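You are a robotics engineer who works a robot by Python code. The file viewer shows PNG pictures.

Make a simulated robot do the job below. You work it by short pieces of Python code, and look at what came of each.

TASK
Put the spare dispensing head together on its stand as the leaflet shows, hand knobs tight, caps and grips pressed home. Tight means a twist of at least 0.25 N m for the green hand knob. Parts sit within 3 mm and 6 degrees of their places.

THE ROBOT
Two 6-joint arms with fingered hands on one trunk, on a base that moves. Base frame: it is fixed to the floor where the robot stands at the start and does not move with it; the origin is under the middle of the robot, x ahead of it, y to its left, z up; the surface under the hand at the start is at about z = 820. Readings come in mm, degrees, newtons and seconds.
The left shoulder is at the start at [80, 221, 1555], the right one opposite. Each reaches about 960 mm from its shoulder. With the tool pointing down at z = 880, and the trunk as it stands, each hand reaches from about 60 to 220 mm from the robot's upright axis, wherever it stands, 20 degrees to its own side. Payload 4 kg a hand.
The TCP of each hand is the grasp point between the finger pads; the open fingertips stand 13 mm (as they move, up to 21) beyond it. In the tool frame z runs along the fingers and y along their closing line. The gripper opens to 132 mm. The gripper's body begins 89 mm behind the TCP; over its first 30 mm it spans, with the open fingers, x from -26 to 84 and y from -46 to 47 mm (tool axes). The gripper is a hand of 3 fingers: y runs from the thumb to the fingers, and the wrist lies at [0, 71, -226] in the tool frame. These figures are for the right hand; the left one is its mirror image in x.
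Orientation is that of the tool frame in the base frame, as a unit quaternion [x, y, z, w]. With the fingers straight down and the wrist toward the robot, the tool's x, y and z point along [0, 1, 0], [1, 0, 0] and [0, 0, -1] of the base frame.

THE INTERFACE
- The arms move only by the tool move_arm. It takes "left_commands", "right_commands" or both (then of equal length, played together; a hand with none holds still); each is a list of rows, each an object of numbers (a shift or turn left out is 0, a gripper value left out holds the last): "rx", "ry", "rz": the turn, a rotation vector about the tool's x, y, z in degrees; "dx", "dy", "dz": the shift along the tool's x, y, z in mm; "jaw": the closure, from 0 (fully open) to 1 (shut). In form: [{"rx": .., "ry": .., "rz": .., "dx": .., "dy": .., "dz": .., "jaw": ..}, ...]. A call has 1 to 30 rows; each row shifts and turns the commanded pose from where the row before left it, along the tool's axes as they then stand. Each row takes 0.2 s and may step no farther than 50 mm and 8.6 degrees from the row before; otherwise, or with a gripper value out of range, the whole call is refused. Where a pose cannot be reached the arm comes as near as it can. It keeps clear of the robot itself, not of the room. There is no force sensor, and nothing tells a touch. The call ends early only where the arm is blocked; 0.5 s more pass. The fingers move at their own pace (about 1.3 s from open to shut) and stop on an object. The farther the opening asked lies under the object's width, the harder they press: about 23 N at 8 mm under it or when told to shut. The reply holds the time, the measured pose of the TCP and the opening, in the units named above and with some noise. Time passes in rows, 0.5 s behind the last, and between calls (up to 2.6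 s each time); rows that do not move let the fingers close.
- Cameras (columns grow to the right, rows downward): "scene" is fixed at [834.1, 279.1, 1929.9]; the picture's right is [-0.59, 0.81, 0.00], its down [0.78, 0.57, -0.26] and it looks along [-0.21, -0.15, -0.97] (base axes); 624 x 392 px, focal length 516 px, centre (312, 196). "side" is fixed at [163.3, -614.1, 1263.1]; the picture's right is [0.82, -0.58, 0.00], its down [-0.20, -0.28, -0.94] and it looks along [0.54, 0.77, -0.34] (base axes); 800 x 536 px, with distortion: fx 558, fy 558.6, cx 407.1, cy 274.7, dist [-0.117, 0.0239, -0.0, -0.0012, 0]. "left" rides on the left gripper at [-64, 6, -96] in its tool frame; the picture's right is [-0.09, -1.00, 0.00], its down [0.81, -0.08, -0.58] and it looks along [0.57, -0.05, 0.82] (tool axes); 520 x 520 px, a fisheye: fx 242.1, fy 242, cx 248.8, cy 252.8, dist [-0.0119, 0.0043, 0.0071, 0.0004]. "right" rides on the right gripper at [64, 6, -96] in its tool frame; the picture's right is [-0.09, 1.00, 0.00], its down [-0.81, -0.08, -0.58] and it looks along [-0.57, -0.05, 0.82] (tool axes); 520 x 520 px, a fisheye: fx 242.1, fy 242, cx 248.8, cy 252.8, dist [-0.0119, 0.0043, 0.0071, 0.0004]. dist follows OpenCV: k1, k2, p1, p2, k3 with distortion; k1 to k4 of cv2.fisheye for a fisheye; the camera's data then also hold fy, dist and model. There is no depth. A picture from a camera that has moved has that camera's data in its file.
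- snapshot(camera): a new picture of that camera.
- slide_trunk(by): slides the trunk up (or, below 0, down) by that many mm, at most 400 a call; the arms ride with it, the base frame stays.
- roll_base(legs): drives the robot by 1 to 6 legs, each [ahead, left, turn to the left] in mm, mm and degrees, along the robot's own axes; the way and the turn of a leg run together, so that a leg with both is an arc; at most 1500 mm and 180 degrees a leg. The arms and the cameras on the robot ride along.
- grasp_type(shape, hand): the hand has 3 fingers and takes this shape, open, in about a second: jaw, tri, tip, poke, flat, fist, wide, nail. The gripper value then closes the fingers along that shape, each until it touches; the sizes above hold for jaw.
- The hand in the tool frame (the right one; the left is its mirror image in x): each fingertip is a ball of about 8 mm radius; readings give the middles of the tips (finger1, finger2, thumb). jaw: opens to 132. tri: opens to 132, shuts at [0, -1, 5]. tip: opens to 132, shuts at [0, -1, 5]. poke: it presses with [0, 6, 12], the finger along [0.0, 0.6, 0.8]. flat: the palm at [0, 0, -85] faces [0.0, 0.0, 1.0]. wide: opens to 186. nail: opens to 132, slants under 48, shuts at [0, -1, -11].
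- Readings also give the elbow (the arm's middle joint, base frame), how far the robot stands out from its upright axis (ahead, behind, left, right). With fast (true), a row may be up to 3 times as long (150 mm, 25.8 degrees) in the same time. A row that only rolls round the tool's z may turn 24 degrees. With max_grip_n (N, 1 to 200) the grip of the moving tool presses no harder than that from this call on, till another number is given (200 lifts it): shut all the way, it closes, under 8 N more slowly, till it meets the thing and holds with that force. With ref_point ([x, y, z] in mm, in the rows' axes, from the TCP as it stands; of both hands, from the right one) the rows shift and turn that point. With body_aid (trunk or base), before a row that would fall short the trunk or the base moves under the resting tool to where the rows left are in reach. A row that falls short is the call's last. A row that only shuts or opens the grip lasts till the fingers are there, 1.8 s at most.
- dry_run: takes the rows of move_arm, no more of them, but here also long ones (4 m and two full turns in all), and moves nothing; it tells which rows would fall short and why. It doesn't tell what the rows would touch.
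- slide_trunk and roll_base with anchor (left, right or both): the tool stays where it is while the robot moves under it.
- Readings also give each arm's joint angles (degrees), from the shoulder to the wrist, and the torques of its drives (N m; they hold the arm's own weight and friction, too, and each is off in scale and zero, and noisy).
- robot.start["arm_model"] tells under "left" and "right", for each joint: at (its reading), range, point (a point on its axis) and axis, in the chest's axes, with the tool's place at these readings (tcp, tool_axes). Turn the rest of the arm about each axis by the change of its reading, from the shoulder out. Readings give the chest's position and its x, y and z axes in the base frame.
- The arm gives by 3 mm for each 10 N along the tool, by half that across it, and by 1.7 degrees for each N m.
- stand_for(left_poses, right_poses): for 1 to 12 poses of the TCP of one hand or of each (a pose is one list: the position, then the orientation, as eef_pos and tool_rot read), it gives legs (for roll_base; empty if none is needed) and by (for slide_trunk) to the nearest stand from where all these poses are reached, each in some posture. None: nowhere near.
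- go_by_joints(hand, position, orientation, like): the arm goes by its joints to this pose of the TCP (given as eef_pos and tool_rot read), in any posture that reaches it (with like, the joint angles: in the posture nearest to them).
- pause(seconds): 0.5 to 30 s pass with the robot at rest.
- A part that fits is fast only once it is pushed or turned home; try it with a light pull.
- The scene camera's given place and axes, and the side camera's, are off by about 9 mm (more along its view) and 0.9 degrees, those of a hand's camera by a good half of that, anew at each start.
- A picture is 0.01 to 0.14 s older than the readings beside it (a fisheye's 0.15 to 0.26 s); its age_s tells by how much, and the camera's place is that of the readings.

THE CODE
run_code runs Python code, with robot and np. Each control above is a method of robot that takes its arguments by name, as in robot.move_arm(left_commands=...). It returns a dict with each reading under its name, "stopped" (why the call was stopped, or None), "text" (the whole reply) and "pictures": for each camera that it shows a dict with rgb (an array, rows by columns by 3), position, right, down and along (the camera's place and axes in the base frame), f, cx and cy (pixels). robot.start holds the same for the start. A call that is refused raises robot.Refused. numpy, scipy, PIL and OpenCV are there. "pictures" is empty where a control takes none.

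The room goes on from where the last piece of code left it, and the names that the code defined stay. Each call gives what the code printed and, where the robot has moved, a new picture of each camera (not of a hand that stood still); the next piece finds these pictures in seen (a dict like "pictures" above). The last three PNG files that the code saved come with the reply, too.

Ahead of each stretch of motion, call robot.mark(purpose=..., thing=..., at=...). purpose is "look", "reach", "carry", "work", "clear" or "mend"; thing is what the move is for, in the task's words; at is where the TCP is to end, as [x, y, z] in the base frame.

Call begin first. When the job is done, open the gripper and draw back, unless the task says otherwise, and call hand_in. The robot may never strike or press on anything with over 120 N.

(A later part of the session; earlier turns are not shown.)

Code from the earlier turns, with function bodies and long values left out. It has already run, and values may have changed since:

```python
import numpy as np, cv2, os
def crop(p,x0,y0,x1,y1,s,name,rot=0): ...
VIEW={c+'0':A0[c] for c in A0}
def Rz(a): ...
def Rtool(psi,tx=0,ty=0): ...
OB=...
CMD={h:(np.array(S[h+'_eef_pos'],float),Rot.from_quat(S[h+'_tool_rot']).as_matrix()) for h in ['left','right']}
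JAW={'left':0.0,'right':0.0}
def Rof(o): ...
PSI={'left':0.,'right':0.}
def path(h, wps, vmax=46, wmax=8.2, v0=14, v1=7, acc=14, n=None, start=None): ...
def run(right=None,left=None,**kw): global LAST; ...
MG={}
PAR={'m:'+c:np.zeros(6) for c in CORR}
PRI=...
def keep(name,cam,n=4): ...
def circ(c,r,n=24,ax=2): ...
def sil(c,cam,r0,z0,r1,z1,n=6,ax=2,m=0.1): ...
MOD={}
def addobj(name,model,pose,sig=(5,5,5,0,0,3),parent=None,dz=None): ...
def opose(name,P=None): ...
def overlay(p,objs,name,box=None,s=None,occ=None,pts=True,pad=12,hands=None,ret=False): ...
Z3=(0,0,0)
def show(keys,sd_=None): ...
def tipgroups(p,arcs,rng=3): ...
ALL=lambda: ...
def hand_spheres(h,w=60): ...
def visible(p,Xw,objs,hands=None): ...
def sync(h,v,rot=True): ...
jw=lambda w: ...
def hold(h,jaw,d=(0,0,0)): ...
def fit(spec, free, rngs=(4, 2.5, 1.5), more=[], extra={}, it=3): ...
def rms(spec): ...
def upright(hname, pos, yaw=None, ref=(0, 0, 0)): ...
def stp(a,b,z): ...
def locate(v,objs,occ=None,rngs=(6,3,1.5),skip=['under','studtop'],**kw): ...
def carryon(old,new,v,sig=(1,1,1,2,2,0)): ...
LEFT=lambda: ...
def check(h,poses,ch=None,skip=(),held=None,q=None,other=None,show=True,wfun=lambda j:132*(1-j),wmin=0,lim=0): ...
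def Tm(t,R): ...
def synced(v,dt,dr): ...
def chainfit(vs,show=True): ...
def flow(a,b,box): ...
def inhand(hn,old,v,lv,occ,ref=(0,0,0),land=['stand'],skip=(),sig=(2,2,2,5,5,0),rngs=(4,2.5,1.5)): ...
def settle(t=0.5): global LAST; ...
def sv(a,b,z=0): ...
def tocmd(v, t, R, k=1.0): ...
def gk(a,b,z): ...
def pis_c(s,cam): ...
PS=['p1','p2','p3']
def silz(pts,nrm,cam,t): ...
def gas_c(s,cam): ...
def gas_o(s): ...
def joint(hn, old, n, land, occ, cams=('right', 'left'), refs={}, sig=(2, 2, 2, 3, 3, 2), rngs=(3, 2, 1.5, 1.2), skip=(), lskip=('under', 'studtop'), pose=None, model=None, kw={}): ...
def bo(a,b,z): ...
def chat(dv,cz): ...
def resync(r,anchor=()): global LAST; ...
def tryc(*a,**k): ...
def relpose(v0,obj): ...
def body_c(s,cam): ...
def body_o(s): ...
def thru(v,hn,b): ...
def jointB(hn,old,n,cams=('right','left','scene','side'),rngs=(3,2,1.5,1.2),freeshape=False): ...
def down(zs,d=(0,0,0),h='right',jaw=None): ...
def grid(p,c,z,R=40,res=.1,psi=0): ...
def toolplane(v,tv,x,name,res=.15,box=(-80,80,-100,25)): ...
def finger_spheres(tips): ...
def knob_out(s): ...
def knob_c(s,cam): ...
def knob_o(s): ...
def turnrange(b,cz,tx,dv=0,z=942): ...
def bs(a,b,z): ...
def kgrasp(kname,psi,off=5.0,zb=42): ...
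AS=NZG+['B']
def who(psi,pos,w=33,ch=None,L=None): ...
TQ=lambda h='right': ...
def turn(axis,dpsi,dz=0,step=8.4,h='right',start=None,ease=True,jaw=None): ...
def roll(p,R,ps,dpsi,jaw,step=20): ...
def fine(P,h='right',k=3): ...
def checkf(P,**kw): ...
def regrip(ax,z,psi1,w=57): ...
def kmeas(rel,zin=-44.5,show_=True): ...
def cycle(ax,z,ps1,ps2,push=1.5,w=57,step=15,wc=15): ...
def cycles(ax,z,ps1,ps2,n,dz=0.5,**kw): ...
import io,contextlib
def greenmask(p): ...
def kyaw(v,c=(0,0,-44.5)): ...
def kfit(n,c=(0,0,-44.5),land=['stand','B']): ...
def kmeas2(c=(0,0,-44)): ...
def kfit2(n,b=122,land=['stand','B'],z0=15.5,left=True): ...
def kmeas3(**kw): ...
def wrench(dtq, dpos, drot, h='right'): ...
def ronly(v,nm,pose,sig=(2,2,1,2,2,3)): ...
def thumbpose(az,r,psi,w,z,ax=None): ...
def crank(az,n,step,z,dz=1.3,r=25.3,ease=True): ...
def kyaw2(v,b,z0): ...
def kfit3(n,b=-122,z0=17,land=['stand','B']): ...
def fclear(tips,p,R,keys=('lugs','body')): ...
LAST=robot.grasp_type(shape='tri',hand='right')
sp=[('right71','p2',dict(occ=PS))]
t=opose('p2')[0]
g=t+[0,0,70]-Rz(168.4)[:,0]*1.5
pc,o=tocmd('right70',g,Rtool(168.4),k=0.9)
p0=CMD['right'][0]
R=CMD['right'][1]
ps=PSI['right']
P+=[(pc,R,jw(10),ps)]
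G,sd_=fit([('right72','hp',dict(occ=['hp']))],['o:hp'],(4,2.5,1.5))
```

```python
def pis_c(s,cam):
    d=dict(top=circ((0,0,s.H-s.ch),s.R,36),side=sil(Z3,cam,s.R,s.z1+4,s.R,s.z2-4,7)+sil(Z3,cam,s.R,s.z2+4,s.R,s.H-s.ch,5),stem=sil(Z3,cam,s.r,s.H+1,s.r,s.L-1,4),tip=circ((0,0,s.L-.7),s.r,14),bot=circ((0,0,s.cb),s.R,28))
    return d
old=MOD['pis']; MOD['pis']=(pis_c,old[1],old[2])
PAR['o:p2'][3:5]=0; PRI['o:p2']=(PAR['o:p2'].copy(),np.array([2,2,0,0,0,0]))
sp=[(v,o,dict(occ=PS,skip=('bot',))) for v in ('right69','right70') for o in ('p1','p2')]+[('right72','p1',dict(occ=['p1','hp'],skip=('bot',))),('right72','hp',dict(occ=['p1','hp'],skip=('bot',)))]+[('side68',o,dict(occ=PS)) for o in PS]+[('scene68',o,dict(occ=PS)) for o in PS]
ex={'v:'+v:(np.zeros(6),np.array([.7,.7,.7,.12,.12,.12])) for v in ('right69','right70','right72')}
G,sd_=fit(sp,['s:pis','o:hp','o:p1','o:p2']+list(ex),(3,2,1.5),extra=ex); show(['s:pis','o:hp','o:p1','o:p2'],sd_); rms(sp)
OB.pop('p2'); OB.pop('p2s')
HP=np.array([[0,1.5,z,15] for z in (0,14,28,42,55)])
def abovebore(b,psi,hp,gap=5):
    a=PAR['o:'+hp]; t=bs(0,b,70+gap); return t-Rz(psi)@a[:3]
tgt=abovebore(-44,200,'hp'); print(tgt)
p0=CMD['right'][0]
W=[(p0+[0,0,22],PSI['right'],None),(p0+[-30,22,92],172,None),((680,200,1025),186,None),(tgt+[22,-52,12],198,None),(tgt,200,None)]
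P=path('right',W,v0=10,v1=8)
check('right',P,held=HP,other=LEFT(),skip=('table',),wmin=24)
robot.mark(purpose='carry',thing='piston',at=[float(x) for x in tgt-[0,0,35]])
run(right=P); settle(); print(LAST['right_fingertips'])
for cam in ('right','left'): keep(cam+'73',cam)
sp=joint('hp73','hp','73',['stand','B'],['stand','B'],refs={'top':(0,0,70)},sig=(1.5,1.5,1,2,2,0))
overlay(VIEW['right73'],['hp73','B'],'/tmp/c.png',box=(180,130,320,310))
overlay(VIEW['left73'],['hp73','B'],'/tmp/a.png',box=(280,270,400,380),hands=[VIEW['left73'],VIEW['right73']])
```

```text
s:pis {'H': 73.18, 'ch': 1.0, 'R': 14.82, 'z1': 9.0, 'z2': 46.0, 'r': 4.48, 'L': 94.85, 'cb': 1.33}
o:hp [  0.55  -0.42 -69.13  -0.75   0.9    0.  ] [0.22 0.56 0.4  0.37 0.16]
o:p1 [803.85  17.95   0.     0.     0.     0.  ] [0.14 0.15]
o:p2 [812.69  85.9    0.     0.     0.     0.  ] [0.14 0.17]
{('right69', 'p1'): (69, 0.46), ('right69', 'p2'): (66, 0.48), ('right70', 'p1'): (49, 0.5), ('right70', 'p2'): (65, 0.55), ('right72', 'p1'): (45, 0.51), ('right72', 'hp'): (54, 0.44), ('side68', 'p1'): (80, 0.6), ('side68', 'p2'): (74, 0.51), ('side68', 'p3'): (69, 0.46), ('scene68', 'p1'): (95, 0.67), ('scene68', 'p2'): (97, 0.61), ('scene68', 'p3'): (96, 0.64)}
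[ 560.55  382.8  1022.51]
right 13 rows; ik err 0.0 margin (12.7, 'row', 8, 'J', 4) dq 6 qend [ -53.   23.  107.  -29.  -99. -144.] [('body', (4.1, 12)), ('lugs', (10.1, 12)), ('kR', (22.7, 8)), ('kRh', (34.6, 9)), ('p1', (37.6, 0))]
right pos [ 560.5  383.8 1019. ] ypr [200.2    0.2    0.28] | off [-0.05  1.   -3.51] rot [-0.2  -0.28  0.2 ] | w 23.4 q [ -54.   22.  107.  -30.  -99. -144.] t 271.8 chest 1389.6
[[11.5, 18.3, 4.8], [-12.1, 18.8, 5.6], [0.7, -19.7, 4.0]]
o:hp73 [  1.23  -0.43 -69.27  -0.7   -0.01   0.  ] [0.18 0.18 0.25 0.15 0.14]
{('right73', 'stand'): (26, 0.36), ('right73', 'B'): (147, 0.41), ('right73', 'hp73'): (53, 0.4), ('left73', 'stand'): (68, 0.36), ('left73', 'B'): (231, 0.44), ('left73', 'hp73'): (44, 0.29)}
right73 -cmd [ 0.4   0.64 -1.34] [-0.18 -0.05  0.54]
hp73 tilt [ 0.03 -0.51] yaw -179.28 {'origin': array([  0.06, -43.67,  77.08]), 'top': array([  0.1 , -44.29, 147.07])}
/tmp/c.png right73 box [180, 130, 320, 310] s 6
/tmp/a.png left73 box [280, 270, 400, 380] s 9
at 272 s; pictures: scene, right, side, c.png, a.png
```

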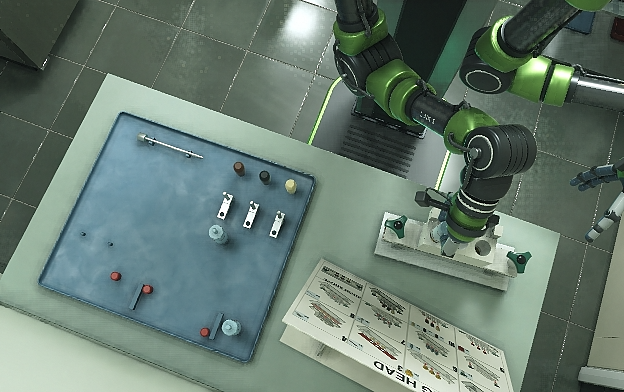

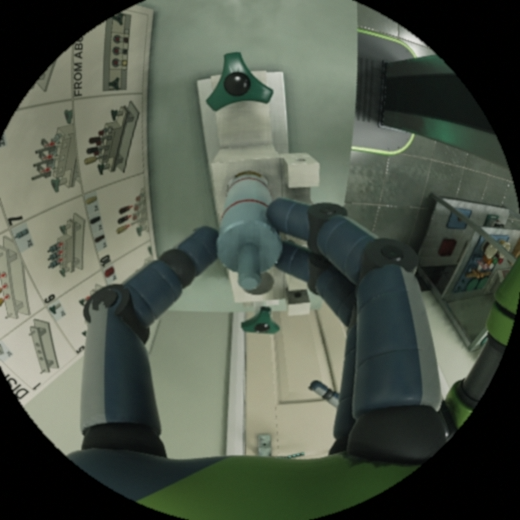

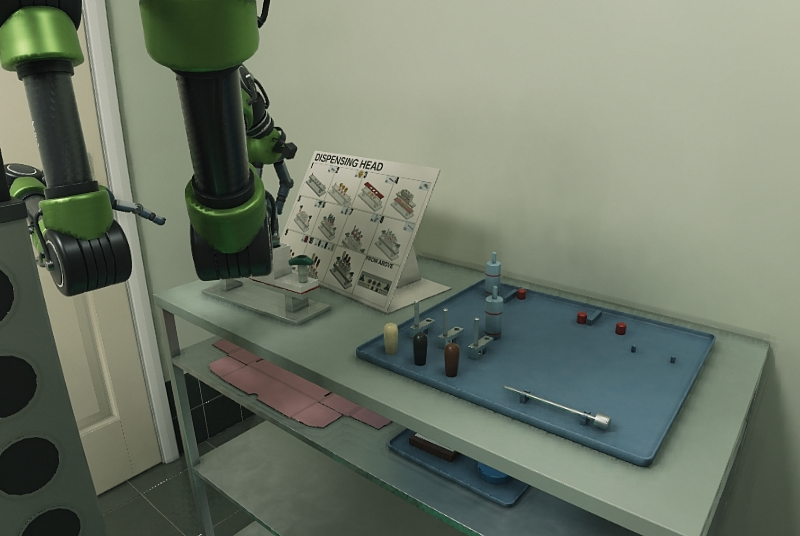

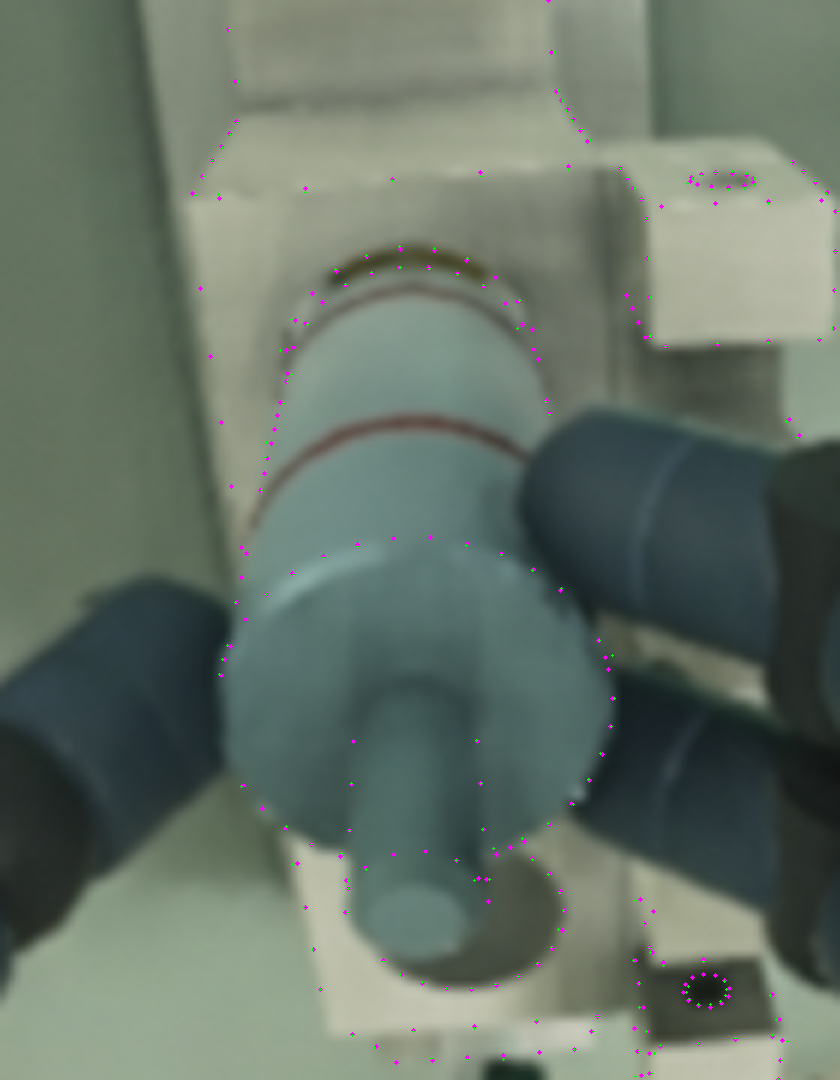

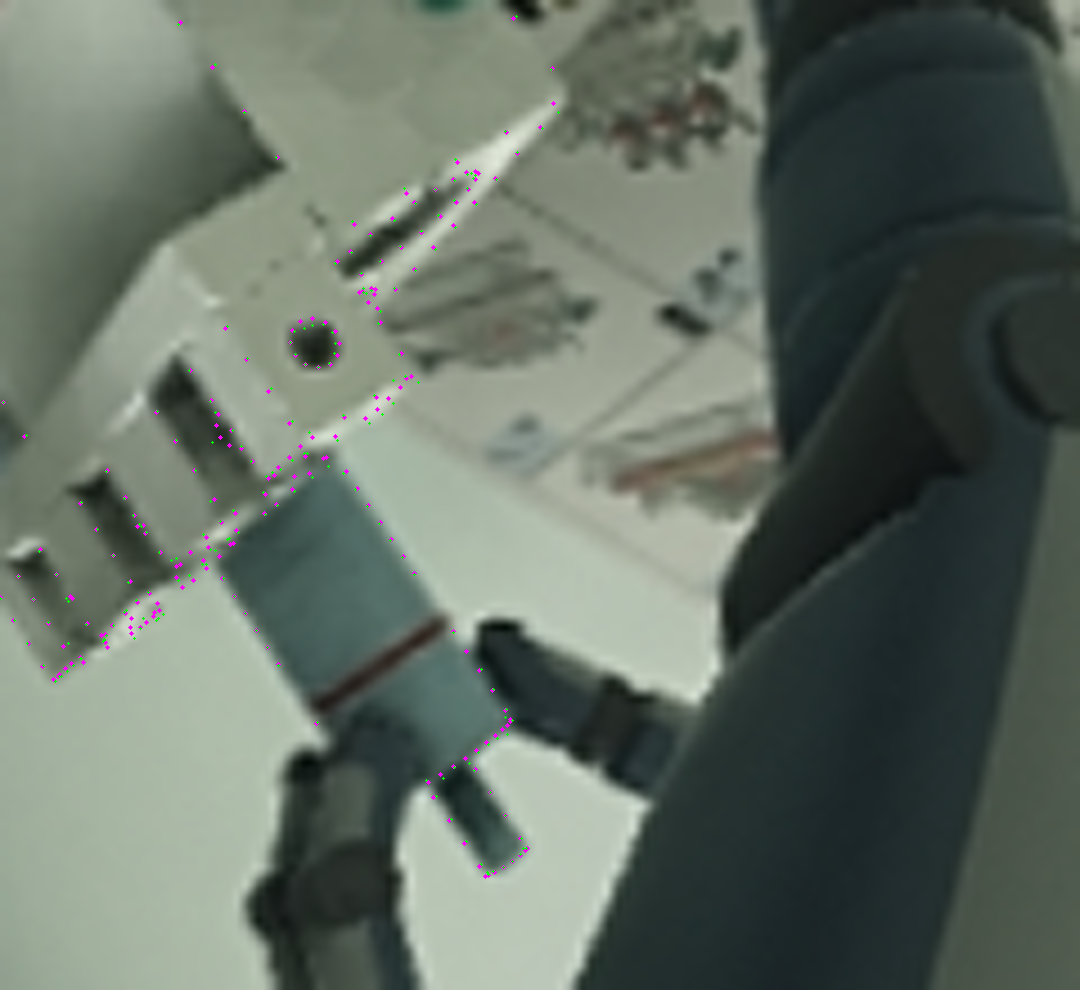

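```python
ts,Rs=opose('stand'); print(Rs.T@(bs(0,-44,70)-ts))
t,R=upright('hp73',bs(0,-44,71.5)); pc,o=tocmd('right73',t,R); print(pc,o,CMD['right'][0])
R=Rof(o); j=JAW['right']
P=[(pc+[0,0,-z],R,j,o[0]) for z in (-.8,0.3,2,4,7,10.5,13.5)]
robot.mark(purpose='carry',thing='piston',at=[float(x) for x in pc-[0,0,31]])
a=TQ(); run(right=P); print(TQ()-a,LAST['right_fingertips'])
for cam in ('right','left'): keep(cam+'74',cam)
sp=joint('hp74','hp73','74',['stand','B'],['stand','B'],refs={'top':(0,0,70)},sig=(1.5,1.5,3,2,2,0))
overlay(VIEW['right74'],['hp74','B'],'/tmp/c.png',box=(180,130,320,310))
```

```text
[  0.15 -43.9   73.57]
[ 560.47  383.18 1020.5 ] [200.     0.03   0.51] [ 560.55  382.8  1022.51]
right pos [ 559.2  383.4 1005.3] ypr [200.36   0.04   0.67] | off [-1.27  0.22 -1.7 ] rot [-0.14 -0.07  0.36] | w 19.2 q [ -54.   21.  106.  -30.  -97. -143.] t 274.2 chest 1389.6
[-0.03 -0.38 -0.09 -0.19 -0.13  0.17  0.09] [[12.1, 14.9, 3.4], [-12.3, 17.3, 3.8], [0.1, -16.4, 3.7]]
o:hp74 [ -0.56  -0.57 -69.85  -0.17   1.71   0.  ] [0.23 0.56 0.28 0.41 0.17]
{('right74', 'stand'): (27, 0.38), ('right74', 'B'): (158, 0.39), ('right74', 'hp74'): (28, 0.35), ('left74', 'stand'): (67, 0.38), ('left74', 'B'): (229, 0.41), ('left74', 'hp74'): (39, 0.3)}
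right74 -cmd [-0.49  0.07 -0.28] [-0.25  0.04  0.54]
hp74 tilt [-1.63  0.54] yaw -179.27 {'origin': array([  0.79, -44.03,  62.05]), 'top': array([ -1.2 , -43.37, 132.02])}
/tmp/c.png right74 box [180, 130, 320, 310] s 6
at 274 s; pictures: scene, right, side, c.png
```

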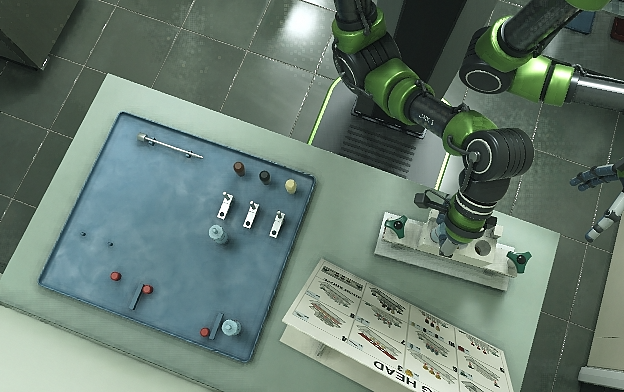

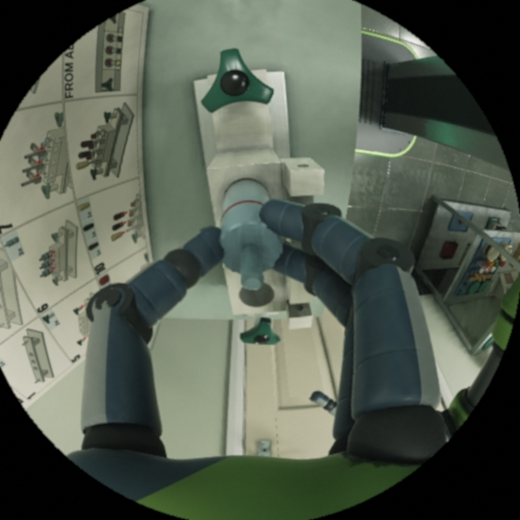

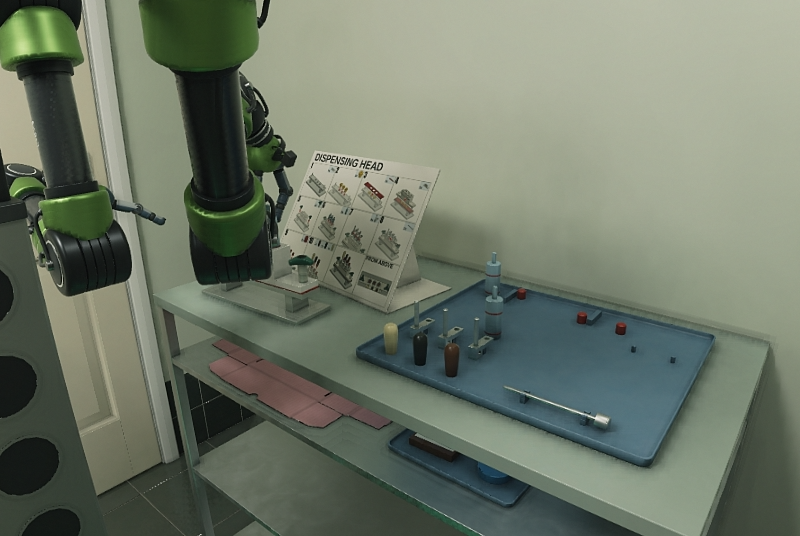

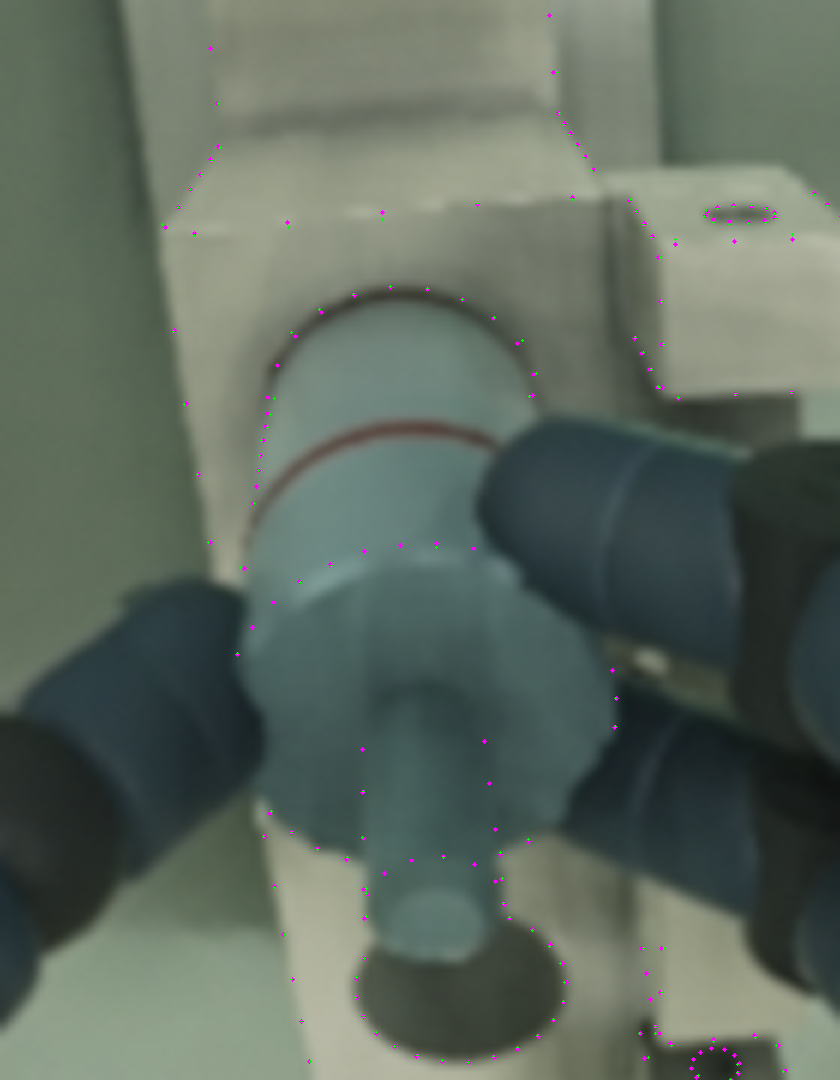

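```python
p0,R=CMD['right']; ps=PSI['right']; j=JAW['right']; d=sv(1.1,-.3,0)
P=[(p0+d*s+[0,0,-z],R,j,ps) for s,z in ((.6,3),(1,8),(1,13.5),(1,18))]
a=TQ(); run(right=P); print(TQ()-a,LAST['right_fingertips'])
for cam in ('right','left'): keep(cam+'75',cam)
sp=joint('hp75','hp74','75',['stand','B'],['stand','B'],refs={'top':(0,0,70)},sig=(1.5,1.5,3,2,2,0))
overlay(VIEW['left75'],['hp75','B'],'/tmp/a.png',box=(280,270,400,380),hands=[VIEW['left75'],VIEW['right75']],pts=False)
```

```text
right pos [561.  383.5 987.1] ypr [200.36  -0.05   0.73] | off [-0.61  0.23 -1.9 ] rot [-0.24 -0.    0.36] | w 19.2 q [ -54.   20.  104.  -30.  -95. -142.] t 275.5 chest 1389.6
[ 1.07 -0.43  0.08 -0.01 -0.15  0.15 -0.08] [[12.1, 14.9, 3.4], [-12.4, 17.0, 5.6], [0.1, -16.4, 3.7]]
o:hp75 [  0.27  -1.65 -69.12  -1.31   1.07   0.  ] [0.4  0.67 0.29 0.45 0.28]
{('right75', 'stand'): (17, 0.32), ('right75', 'B'): (163, 0.39), ('right75', 'hp75'): (27, 0.42), ('left75', 'stand'): (65, 0.38), ('left75', 'B'): (227, 0.39), ('left75', 'hp75'): (31, 0.36)}
right75 -cmd [-0.34 -0.39 -0.22] [-0.23  0.2   0.55]
hp75 tilt [-0.83 -0.66] yaw -179.28 {'origin': array([  0.86, -43.65,  44.83]), 'top': array([ -0.16, -44.45, 114.82])}
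/tmp/a.png left75 box [280, 270, 400, 380] s 9
at 275 s; pictures: scene, right, side, a.png
```

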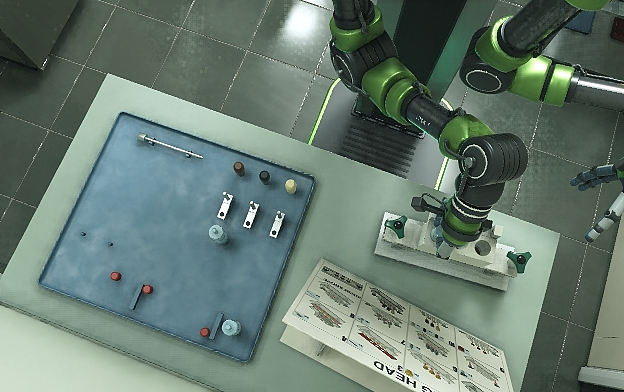

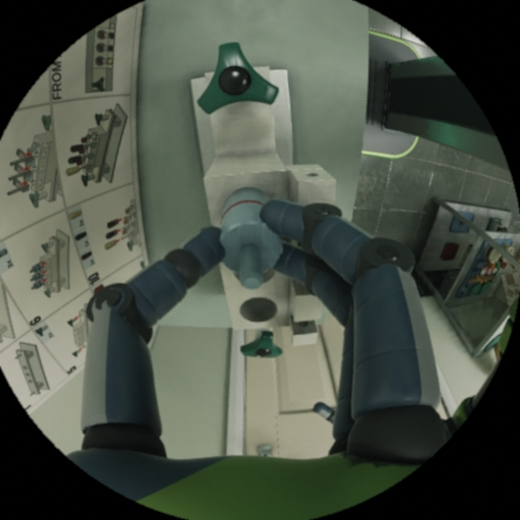

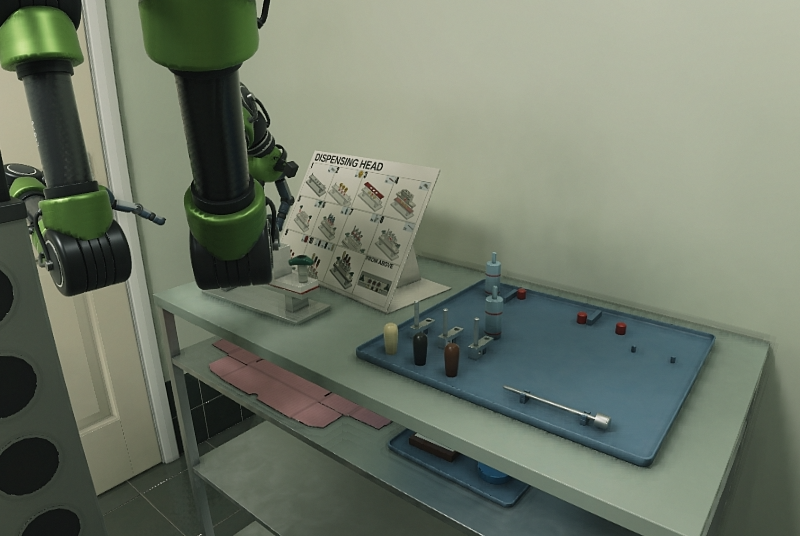

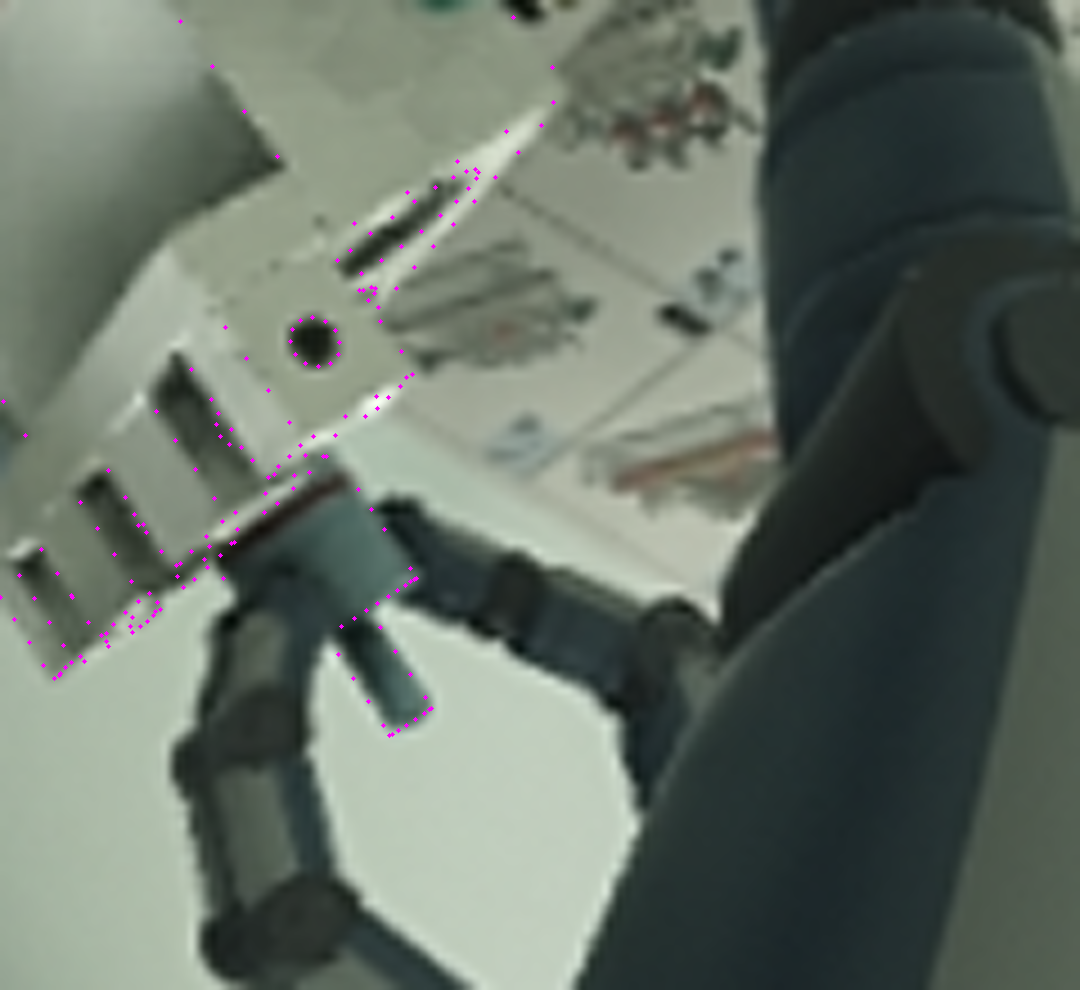

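```python
robot.mark(purpose='clear',thing='piston',at=[float(x) for x in CMD['right'][0]])
run(right=hold('right',jw(36))); print(LAST['right_fingertips'])
for cam in ('right','left'): keep(cam+'76',cam)
crop(VIEW['right76'],180,130,320,310,6,'/tmp/c.png'); crop(VIEW['left76'],280,270,400,380,9,'/tmp/a.png');
```

```text
right pos [561.8 384.3 987.8] ypr [200.36   0.11   0.76] | off [ 0.19  1.03 -1.2 ] rot [-0.21 -0.16  0.36] | w 35.9 q [ -54.   20.  104.  -30.  -95. -142.] t 276.9 chest 1389.6
[[11.7, 26.2, 5.3], [-12.4, 26.1, 4.9], [-0.1, -28.3, 4.6]]
at 277 s; pictures: scene, right, side, c.png, a.png
```

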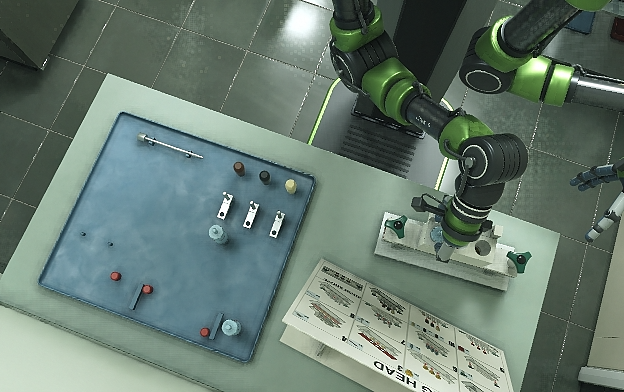

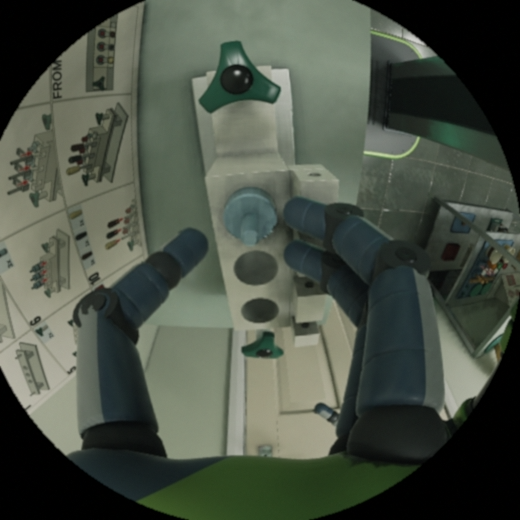

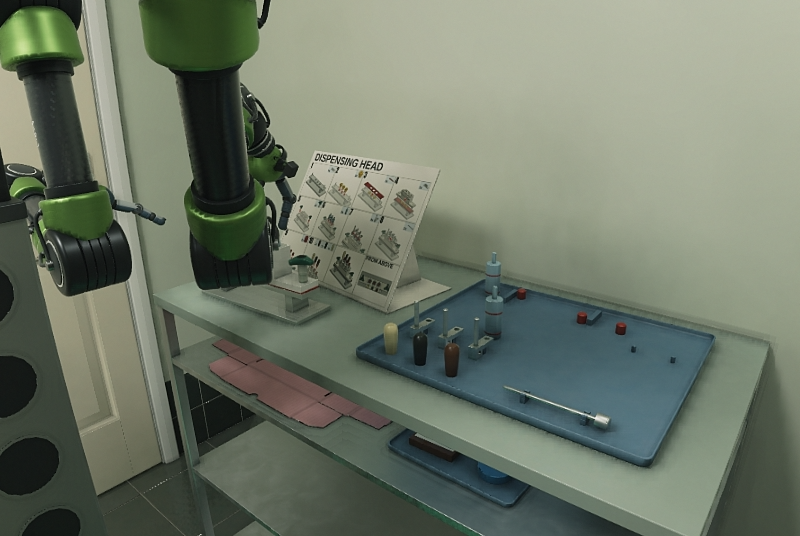

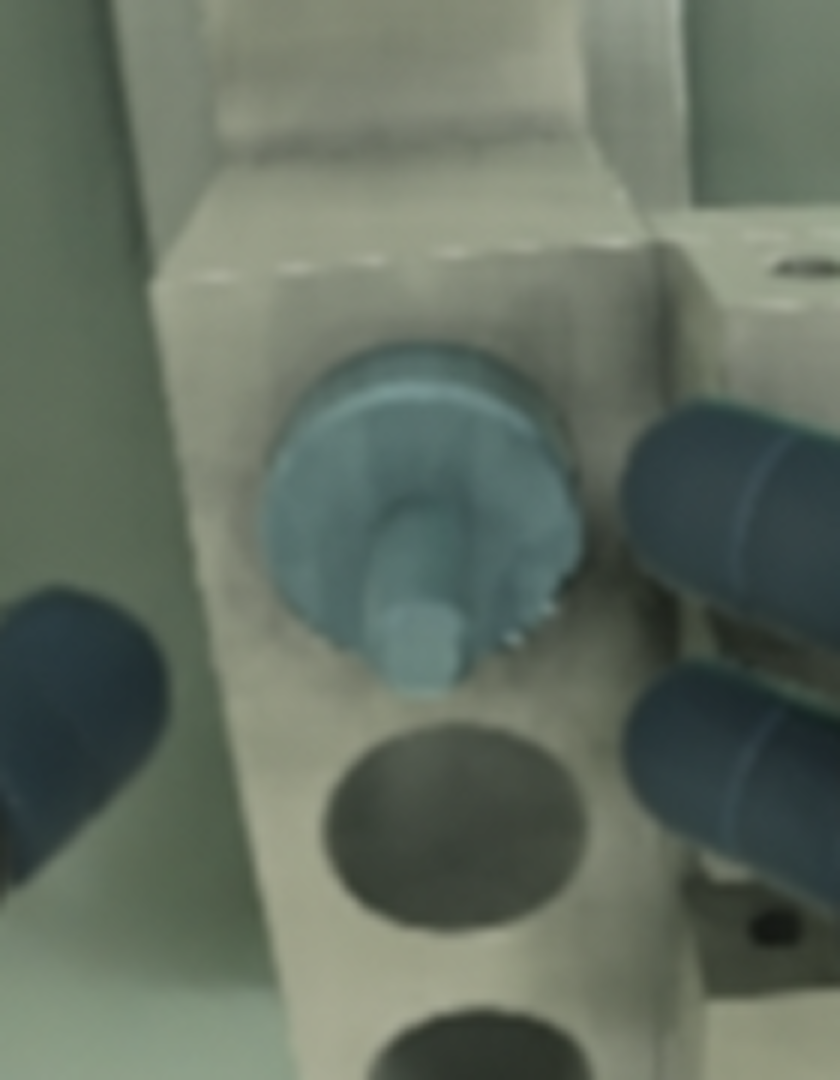

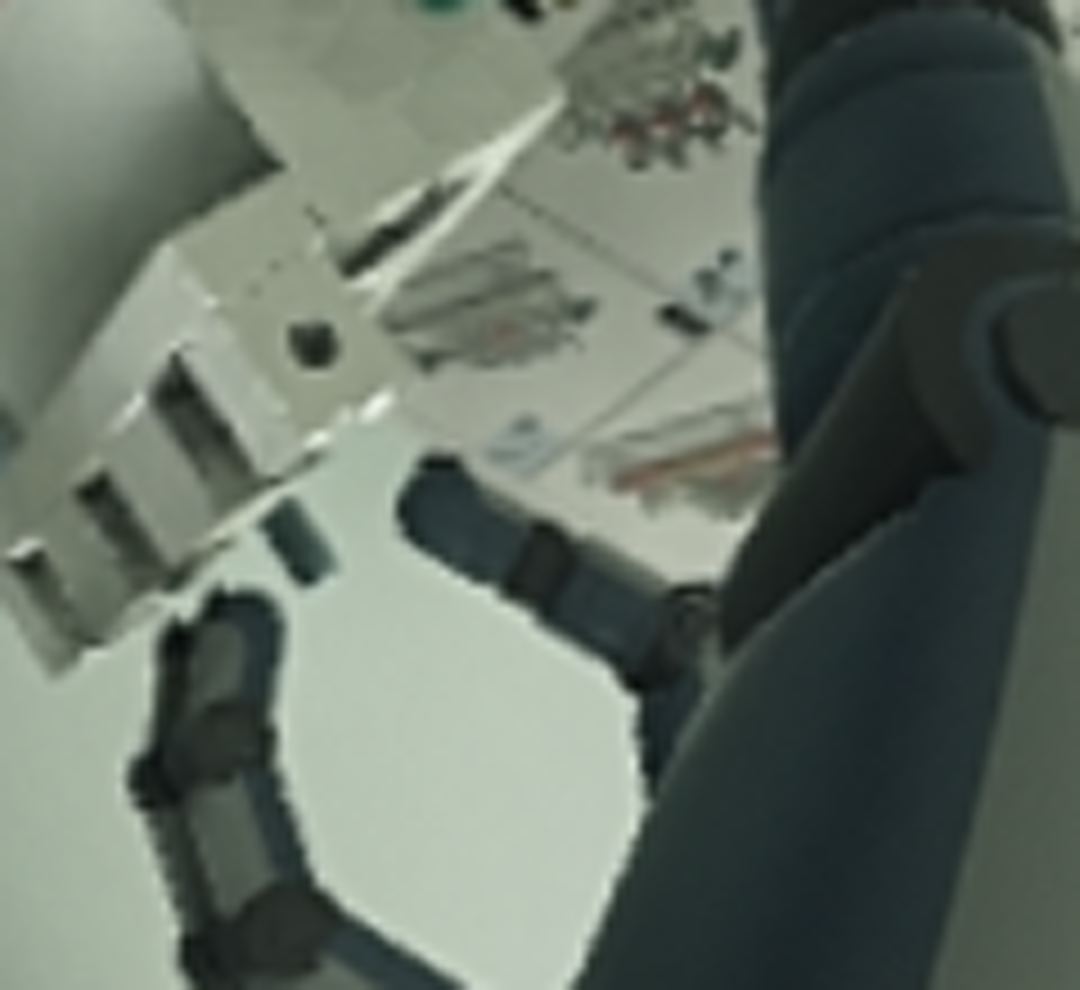

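```python
def seated(nm,model,pose,sig,n,cams=('right','left'),land=['stand','B'],occ=[],skip=(),rngs=(4,3,2,1.5,1.2),parent='stand'):
    addobj(nm,model,pose,sig,parent); occ=land+list(occ)+[nm]; sp=[]; free=['o:'+nm]; ex={}
    for c in cams:
        v=c+n; hands=[VIEW['right'+n]] if c!='left' else [VIEW[v],VIEW['right'+n]]
        if c in MG:
            free.append('v:'+v); ex['v:'+v]=(np.zeros(6),np.array([1.5,1.5,1.5,.15,.15,.15]))
            sp+=[(v,o,dict(occ=occ,hands=hands,skip=('under','studtop'))) for o in land]
        sp.append((v,nm,dict(occ=occ,hands=hands,skip=skip)))
    G,sd_=fit(sp,free,rngs,extra=ex); show(['o:'+nm],sd_); rms([s for s in sp if s[1]==nm]); return sp
for cam in ('right','left'): keep(cam+'76',cam,6)
seated('PR','pis',[0.15,-43.9,15.5,0,0,0],(.4,.4,3,.4,.4,0),'76',skip=('bot',))
overlay(VIEW['right76'],['PR','B'],'/tmp/c.png',box=(190,150,310,290)); overlay(VIEW['left76'],['PR','B'],'/tmp/a.png',box=(280,290,350,360),hands=[VIEW['left76'],VIEW['right76']])
print({k:PAR['o:'+k] for k in AS},dict(zip(MOD['noz'][2],PAR['s:noz'].round(2))))
```

```text
o:PR [  0.2  -44.26  13.06   0.54   0.26   0.  ] [0.29 0.31 0.35 0.23 0.22]
{('right76', 'PR'): (43, 0.5), ('left76', 'PR'): (13, 0.23)}
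/tmp/c.png right76 box [190, 150, 310, 290] s 7
/tmp/a.png left76 box [280, 290, 350, 360] s 10
{'stand': array([544.85, 424.26, 874.82,   0.  ,   0.  ,  19.82]), 'N1': array([  0.67,  43.52, -15.92,   0.  ,   0.  ,   0.  ]), 'N2': array([  0.54,   0.12, -15.99,   0.  ,   0.  ,   0.  ]), 'N3': array([ -0.32, -43.99, -16.07,   0.  ,   0.  ,   0.  ]), 'G': array([ 0.35, -0.3 ,  0.05,  0.13,  0.46, -0.08]), 'B': array([  0.14,   0.1 ,   3.57,   0.  ,   0.  , 180.02])} {'H': np.float64(28.14), 'hr': np.float64(4.09), 'ch': np.float64(1.97), 'R': np.float64(14.57), 'h': np.float64(16.17), 'r': np.float64(8.68)}
at 277 s; pictures: c.png, a.png
```

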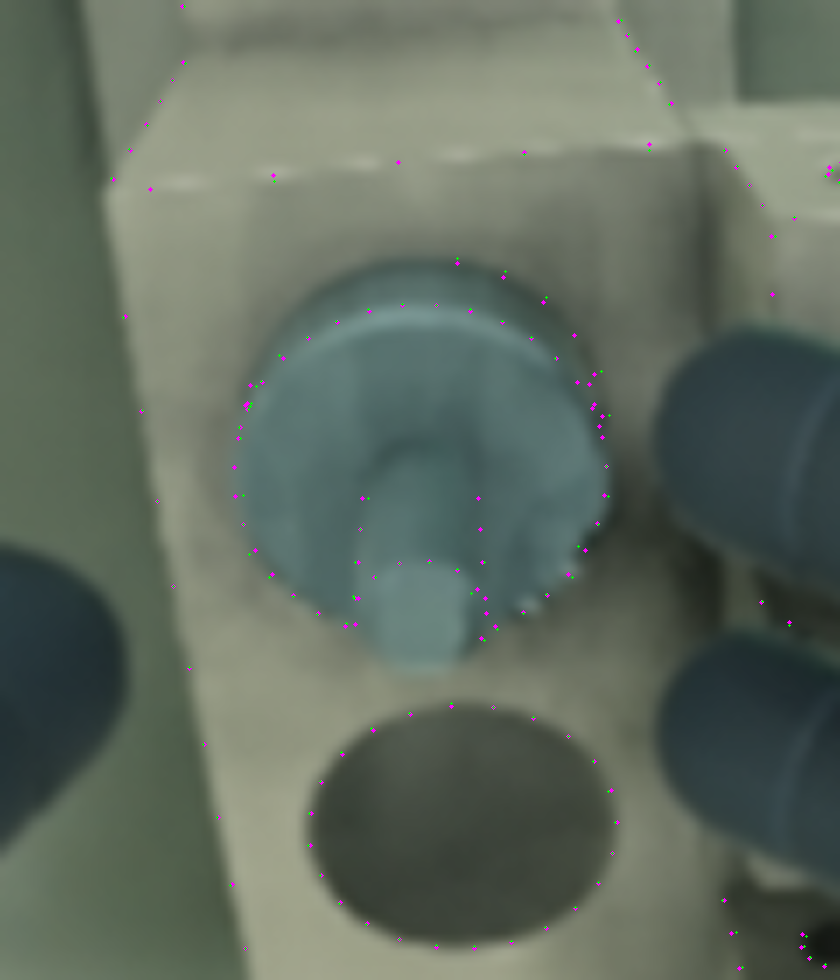

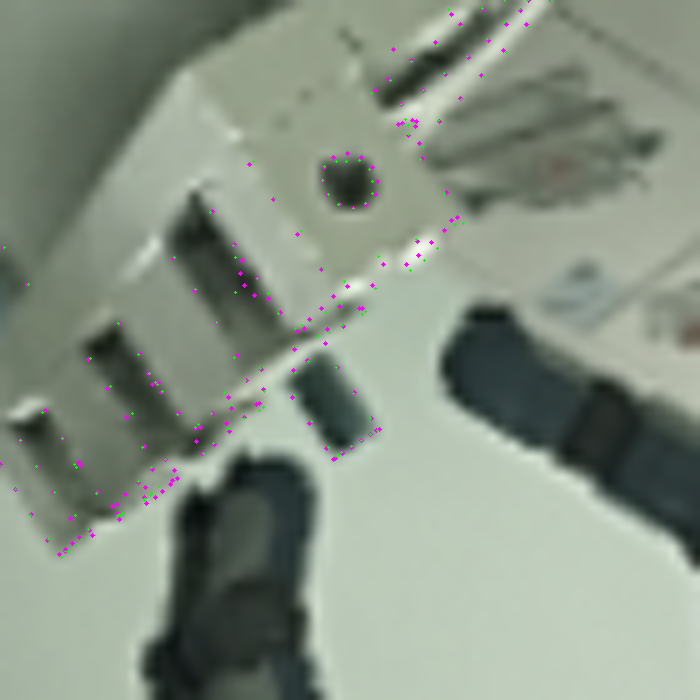

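```python
def addpis(nm,b): 
    c=bs(0,b,0); OB[nm]=('c',c,14.8,940,961.2); OB[nm+'s']=('c',c,4.5,960,983)
addpis('PR',-44)
def pgrasp(nm,psi): return opose(nm)[0]+[0,0,70]-Rz(psi)[:,0]*1.5
g=pgrasp('p1',168); p0=CMD['right'][0]
W=[(p0+[3,-8,16],200,None),(p0+[30,-70,34],196,jw(40)),((720,120,1005),178,jw(46)),(g+[-6,8,58],169,jw(46)),(g+[0,0,32],168,jw(46))]
P=path('right',W,v0=12,v1=8)
check('right',P,other=LEFT(),wmin=36)
robot.mark(purpose='reach',thing='piston',at=[float(x) for x in g])
run(right=P); settle()
keep('right77','right')
sp=locate('right77',['p1'],['p1'],rngs=(4,2.5,1.5),skip=('bot',))
overlay(VIEW['right77'],['p1'],'/tmp/b.png',box=(170,130,330,290))
```

```text
right 14 rows; ik err 0.0 margin (13.5, 'row', 3, 'J', 4) dq 6 qend [   1.   11.  106.  -17.  -81. -156.] [('PRs', (17.7, 0)), ('p1s', (19.6, 13)), ('p1', (20.3, 13)), ('lugs', (20.9, 0)), ('PR', (31.2, 0))]
right pos [806.1  17.9 925.3] ypr [168.14   0.23  -0.11] | off [ 0.78  0.26 -1.6 ] rot [ 0.06 -0.25  0.14] | w 43.4 q [   0.   10.  107.  -17.  -81. -156.] t 280.4 chest 1390.1
right77 tool [806.25  18.56 924.37] [168.13   0.28  -0.15] -cmd [ 0.94  0.92 -2.53] [ 0.08 -0.3   0.13] adj [-0.07  0.56 -1.   -0.04 -0.   -0.  ] sd [0.1  0.22 0.45]
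{('right77', 'p1'): (68, 0.46)}
/tmp/b.png right77 box [170, 130, 330, 290] s 6
at 281 s; pictures: scene, right, side, b.png
```

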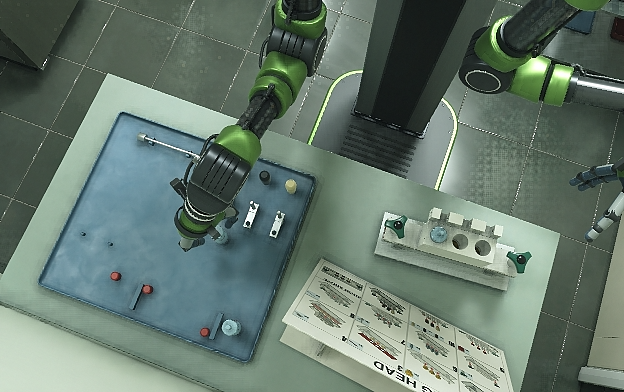

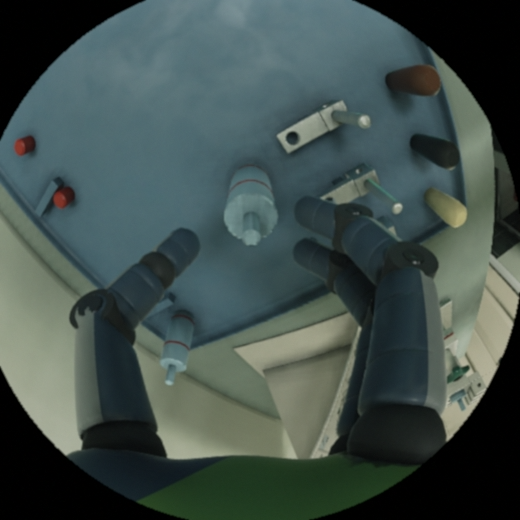

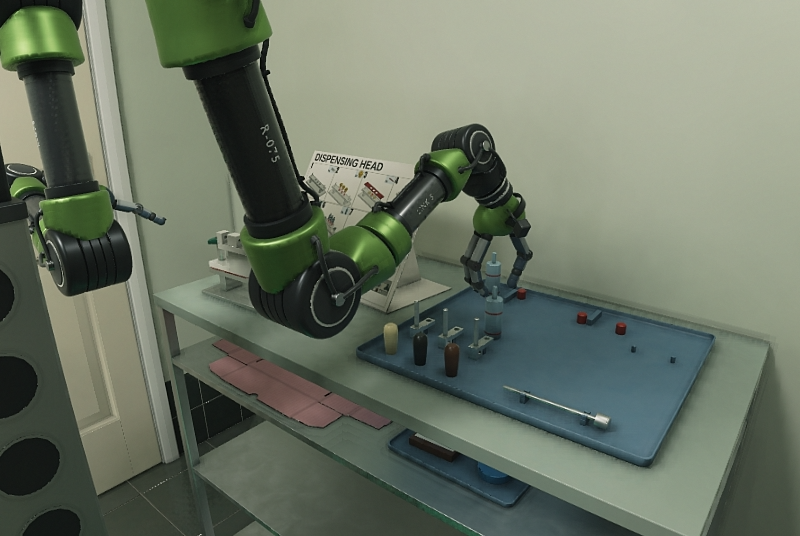

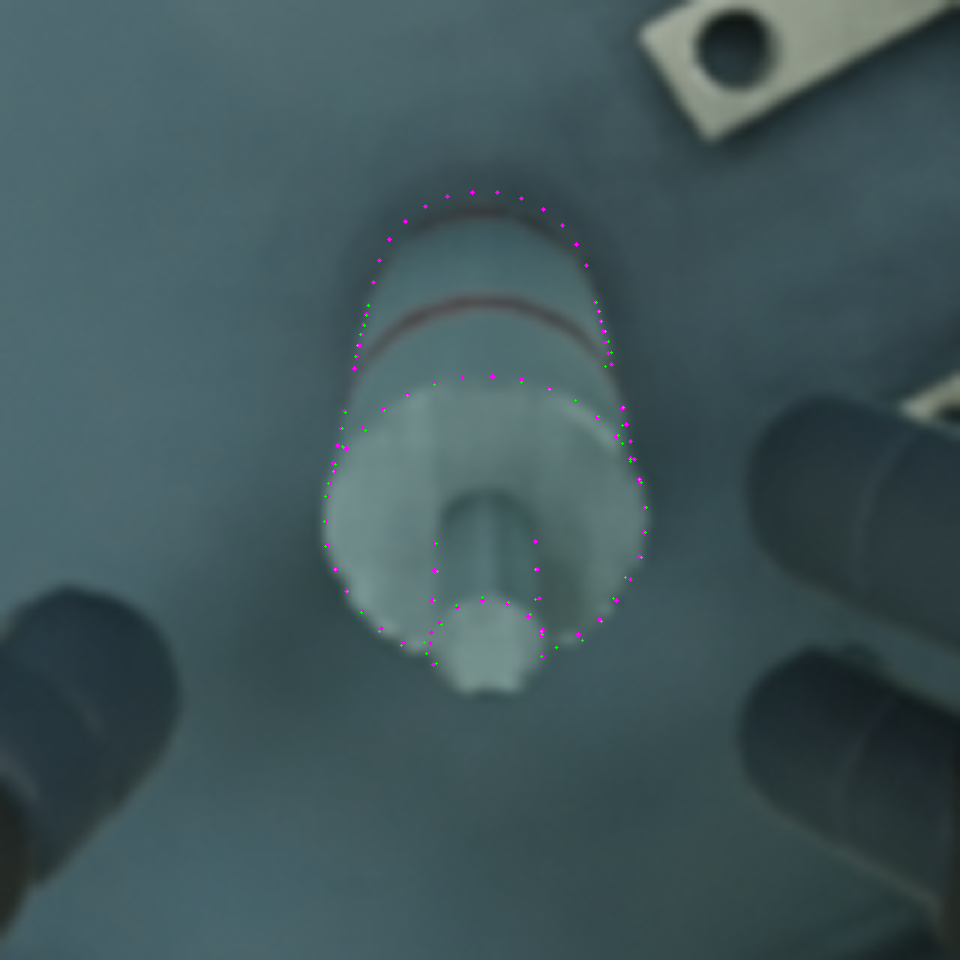

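```python
def pick(view,g,psi,w0,wc,force,thing,k=0.9,kz=0.7):
    pc,o=tocmd(view,g,Rtool(psi),k=k); pc[2]=tocmd(view,g,Rtool(psi),k=kz)[0][2]
    p0=CMD['right'][0]; mid=np.r_[pc[:2],(p0[2]+pc[2])/2]
    P=path('right',[(mid,tuple(o),jw(w0)),(pc,tuple(o),jw(w0))],vmax=12,v0=6,v1=4,acc=5)
    P+=[(P[-1][0],P[-1][1],jw(wc),P[-1][3])]
    robot.mark(purpose='reach',thing=thing,at=[float(x) for x in g])
    run(right=P,max_grip_n=force); print(LAST['right_fingertips'])
pick('right77',g,168,42,10,10,'piston')
keep('right78','right'); addobj('hp','pis',[1.5,0,-70,0,0,0],(2,2,1,2,2,0),'right78')
G,sd_=fit([('right78','hp',dict(occ=['hp']))],['o:hp'],(4,2.5,1.5)); show(['o:hp'],sd_)
assert 19<LAST['right_width']<28 and abs(PAR['o:hp'][2]+70)<3
OB.pop('p1'); OB.pop('p1s')
tgt=abovebore(0,200,'hp',6); print(tgt)
p0=CMD['right'][0]
W=[(p0+[0,0,22],PSI['right'],None),(p0+[-22,26,96],172,None),((690,180,1045),186,None),(tgt+[24,-58,42],198,None),(tgt+[3,-7,30],200,None),(tgt,200,None)]
P=path('right',W,v0=10,v1=8)
check('right',P,held=HP,other=LEFT(),skip=('table',),wmin=24)
robot.mark(purpose='carry',thing='piston',at=[float(x) for x in tgt-[0,0,35]])
run(right=P); settle(); print(LAST['right_fingertips'])
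for cam in ('right','left'): keep(cam+'79',cam)
sp=joint('hp79','hp','79',['stand','B'],['stand','B','PR'],refs={'top':(0,0,70)},sig=(1.5,1.5,1,2,2,0))
overlay(VIEW['right79'],['hp79','B'],'/tmp/c.png',box=(180,130,320,310))
overlay(VIEW['left79'],['hp79','B'],'/tmp/a.png',box=(280,270,400,380),hands=[VIEW['left79'],VIEW['right79']])
```

```text
right pos [805.6  18.1 896.1] ypr [168.23   0.02   0.16] | off [ 1.13  1.29 -0.57] rot [-0.08 -0.29  0.36] | w 23.2 q [   0.    9.  104.  -18.  -76. -155.] t 283.6 chest 1390.1
[[12.3, 19.5, 4.5], [-12.4, 20.1, 5.1], [-0.3, -18.9, 3.3]]
o:hp [  0.15  -2.52 -69.7   -1.96   1.38   0.  ] [0.18 0.28 0.33 0.21 0.14]
[ 545.95  422.08 1024.08]
right 16 rows; ik err 0.0 margin (8.5, 'row', 10, 'J', 4) dq 6 qend [ -56.   27.  100.  -31.  -98. -141.] [('body', (5.7, 15)), ('lugs', (9.7, 15)), ('PRs', (11.1, 12)), ('PR', (12.8, 15)), ('levR', (21.8, 0))]
right pos [ 544.6  423.3 1022.6] ypr [200.04  -0.06   0.32] | off [-1.35  1.22 -1.48] rot [-0.32 -0.06  0.04] | w 23.0 q [ -57.   27.  100.  -31.  -98. -141.] t 287.4 chest 1390.6
[[12.3, 19.5, 4.5], [-12.4, 20.1, 5.1], [-0.3, -18.9, 3.3]]
o:hp79 [  0.39  -1.1  -69.84  -0.89   1.13   0.  ] [0.17 0.21 0.25 0.18 0.13]
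{('right79', 'stand'): (23, 0.28), ('right79', 'B'): (81, 0.51), ('right79', 'hp79'): (53, 0.4), ('left79', 'stand'): (67, 0.39), ('left79', 'B'): (229, 0.4), ('left79', 'hp79'): (40, 0.49)}
right79 -cmd [-0.82  1.04 -0.89] [-0.23  0.03  0.22]
hp79 tilt [-1.02 -0.69] yaw -179.61 {'origin': array([-0.65, -0.33, 78.53]), 'top': array([ -1.9 ,  -1.17, 148.51])}
/tmp/c.png right79 box [180, 130, 320, 310] s 6
/tmp/a.png left79 box [280, 270, 400, 380] s 9
at 288 s; pictures: scene, right, side, c.png, a.png
```

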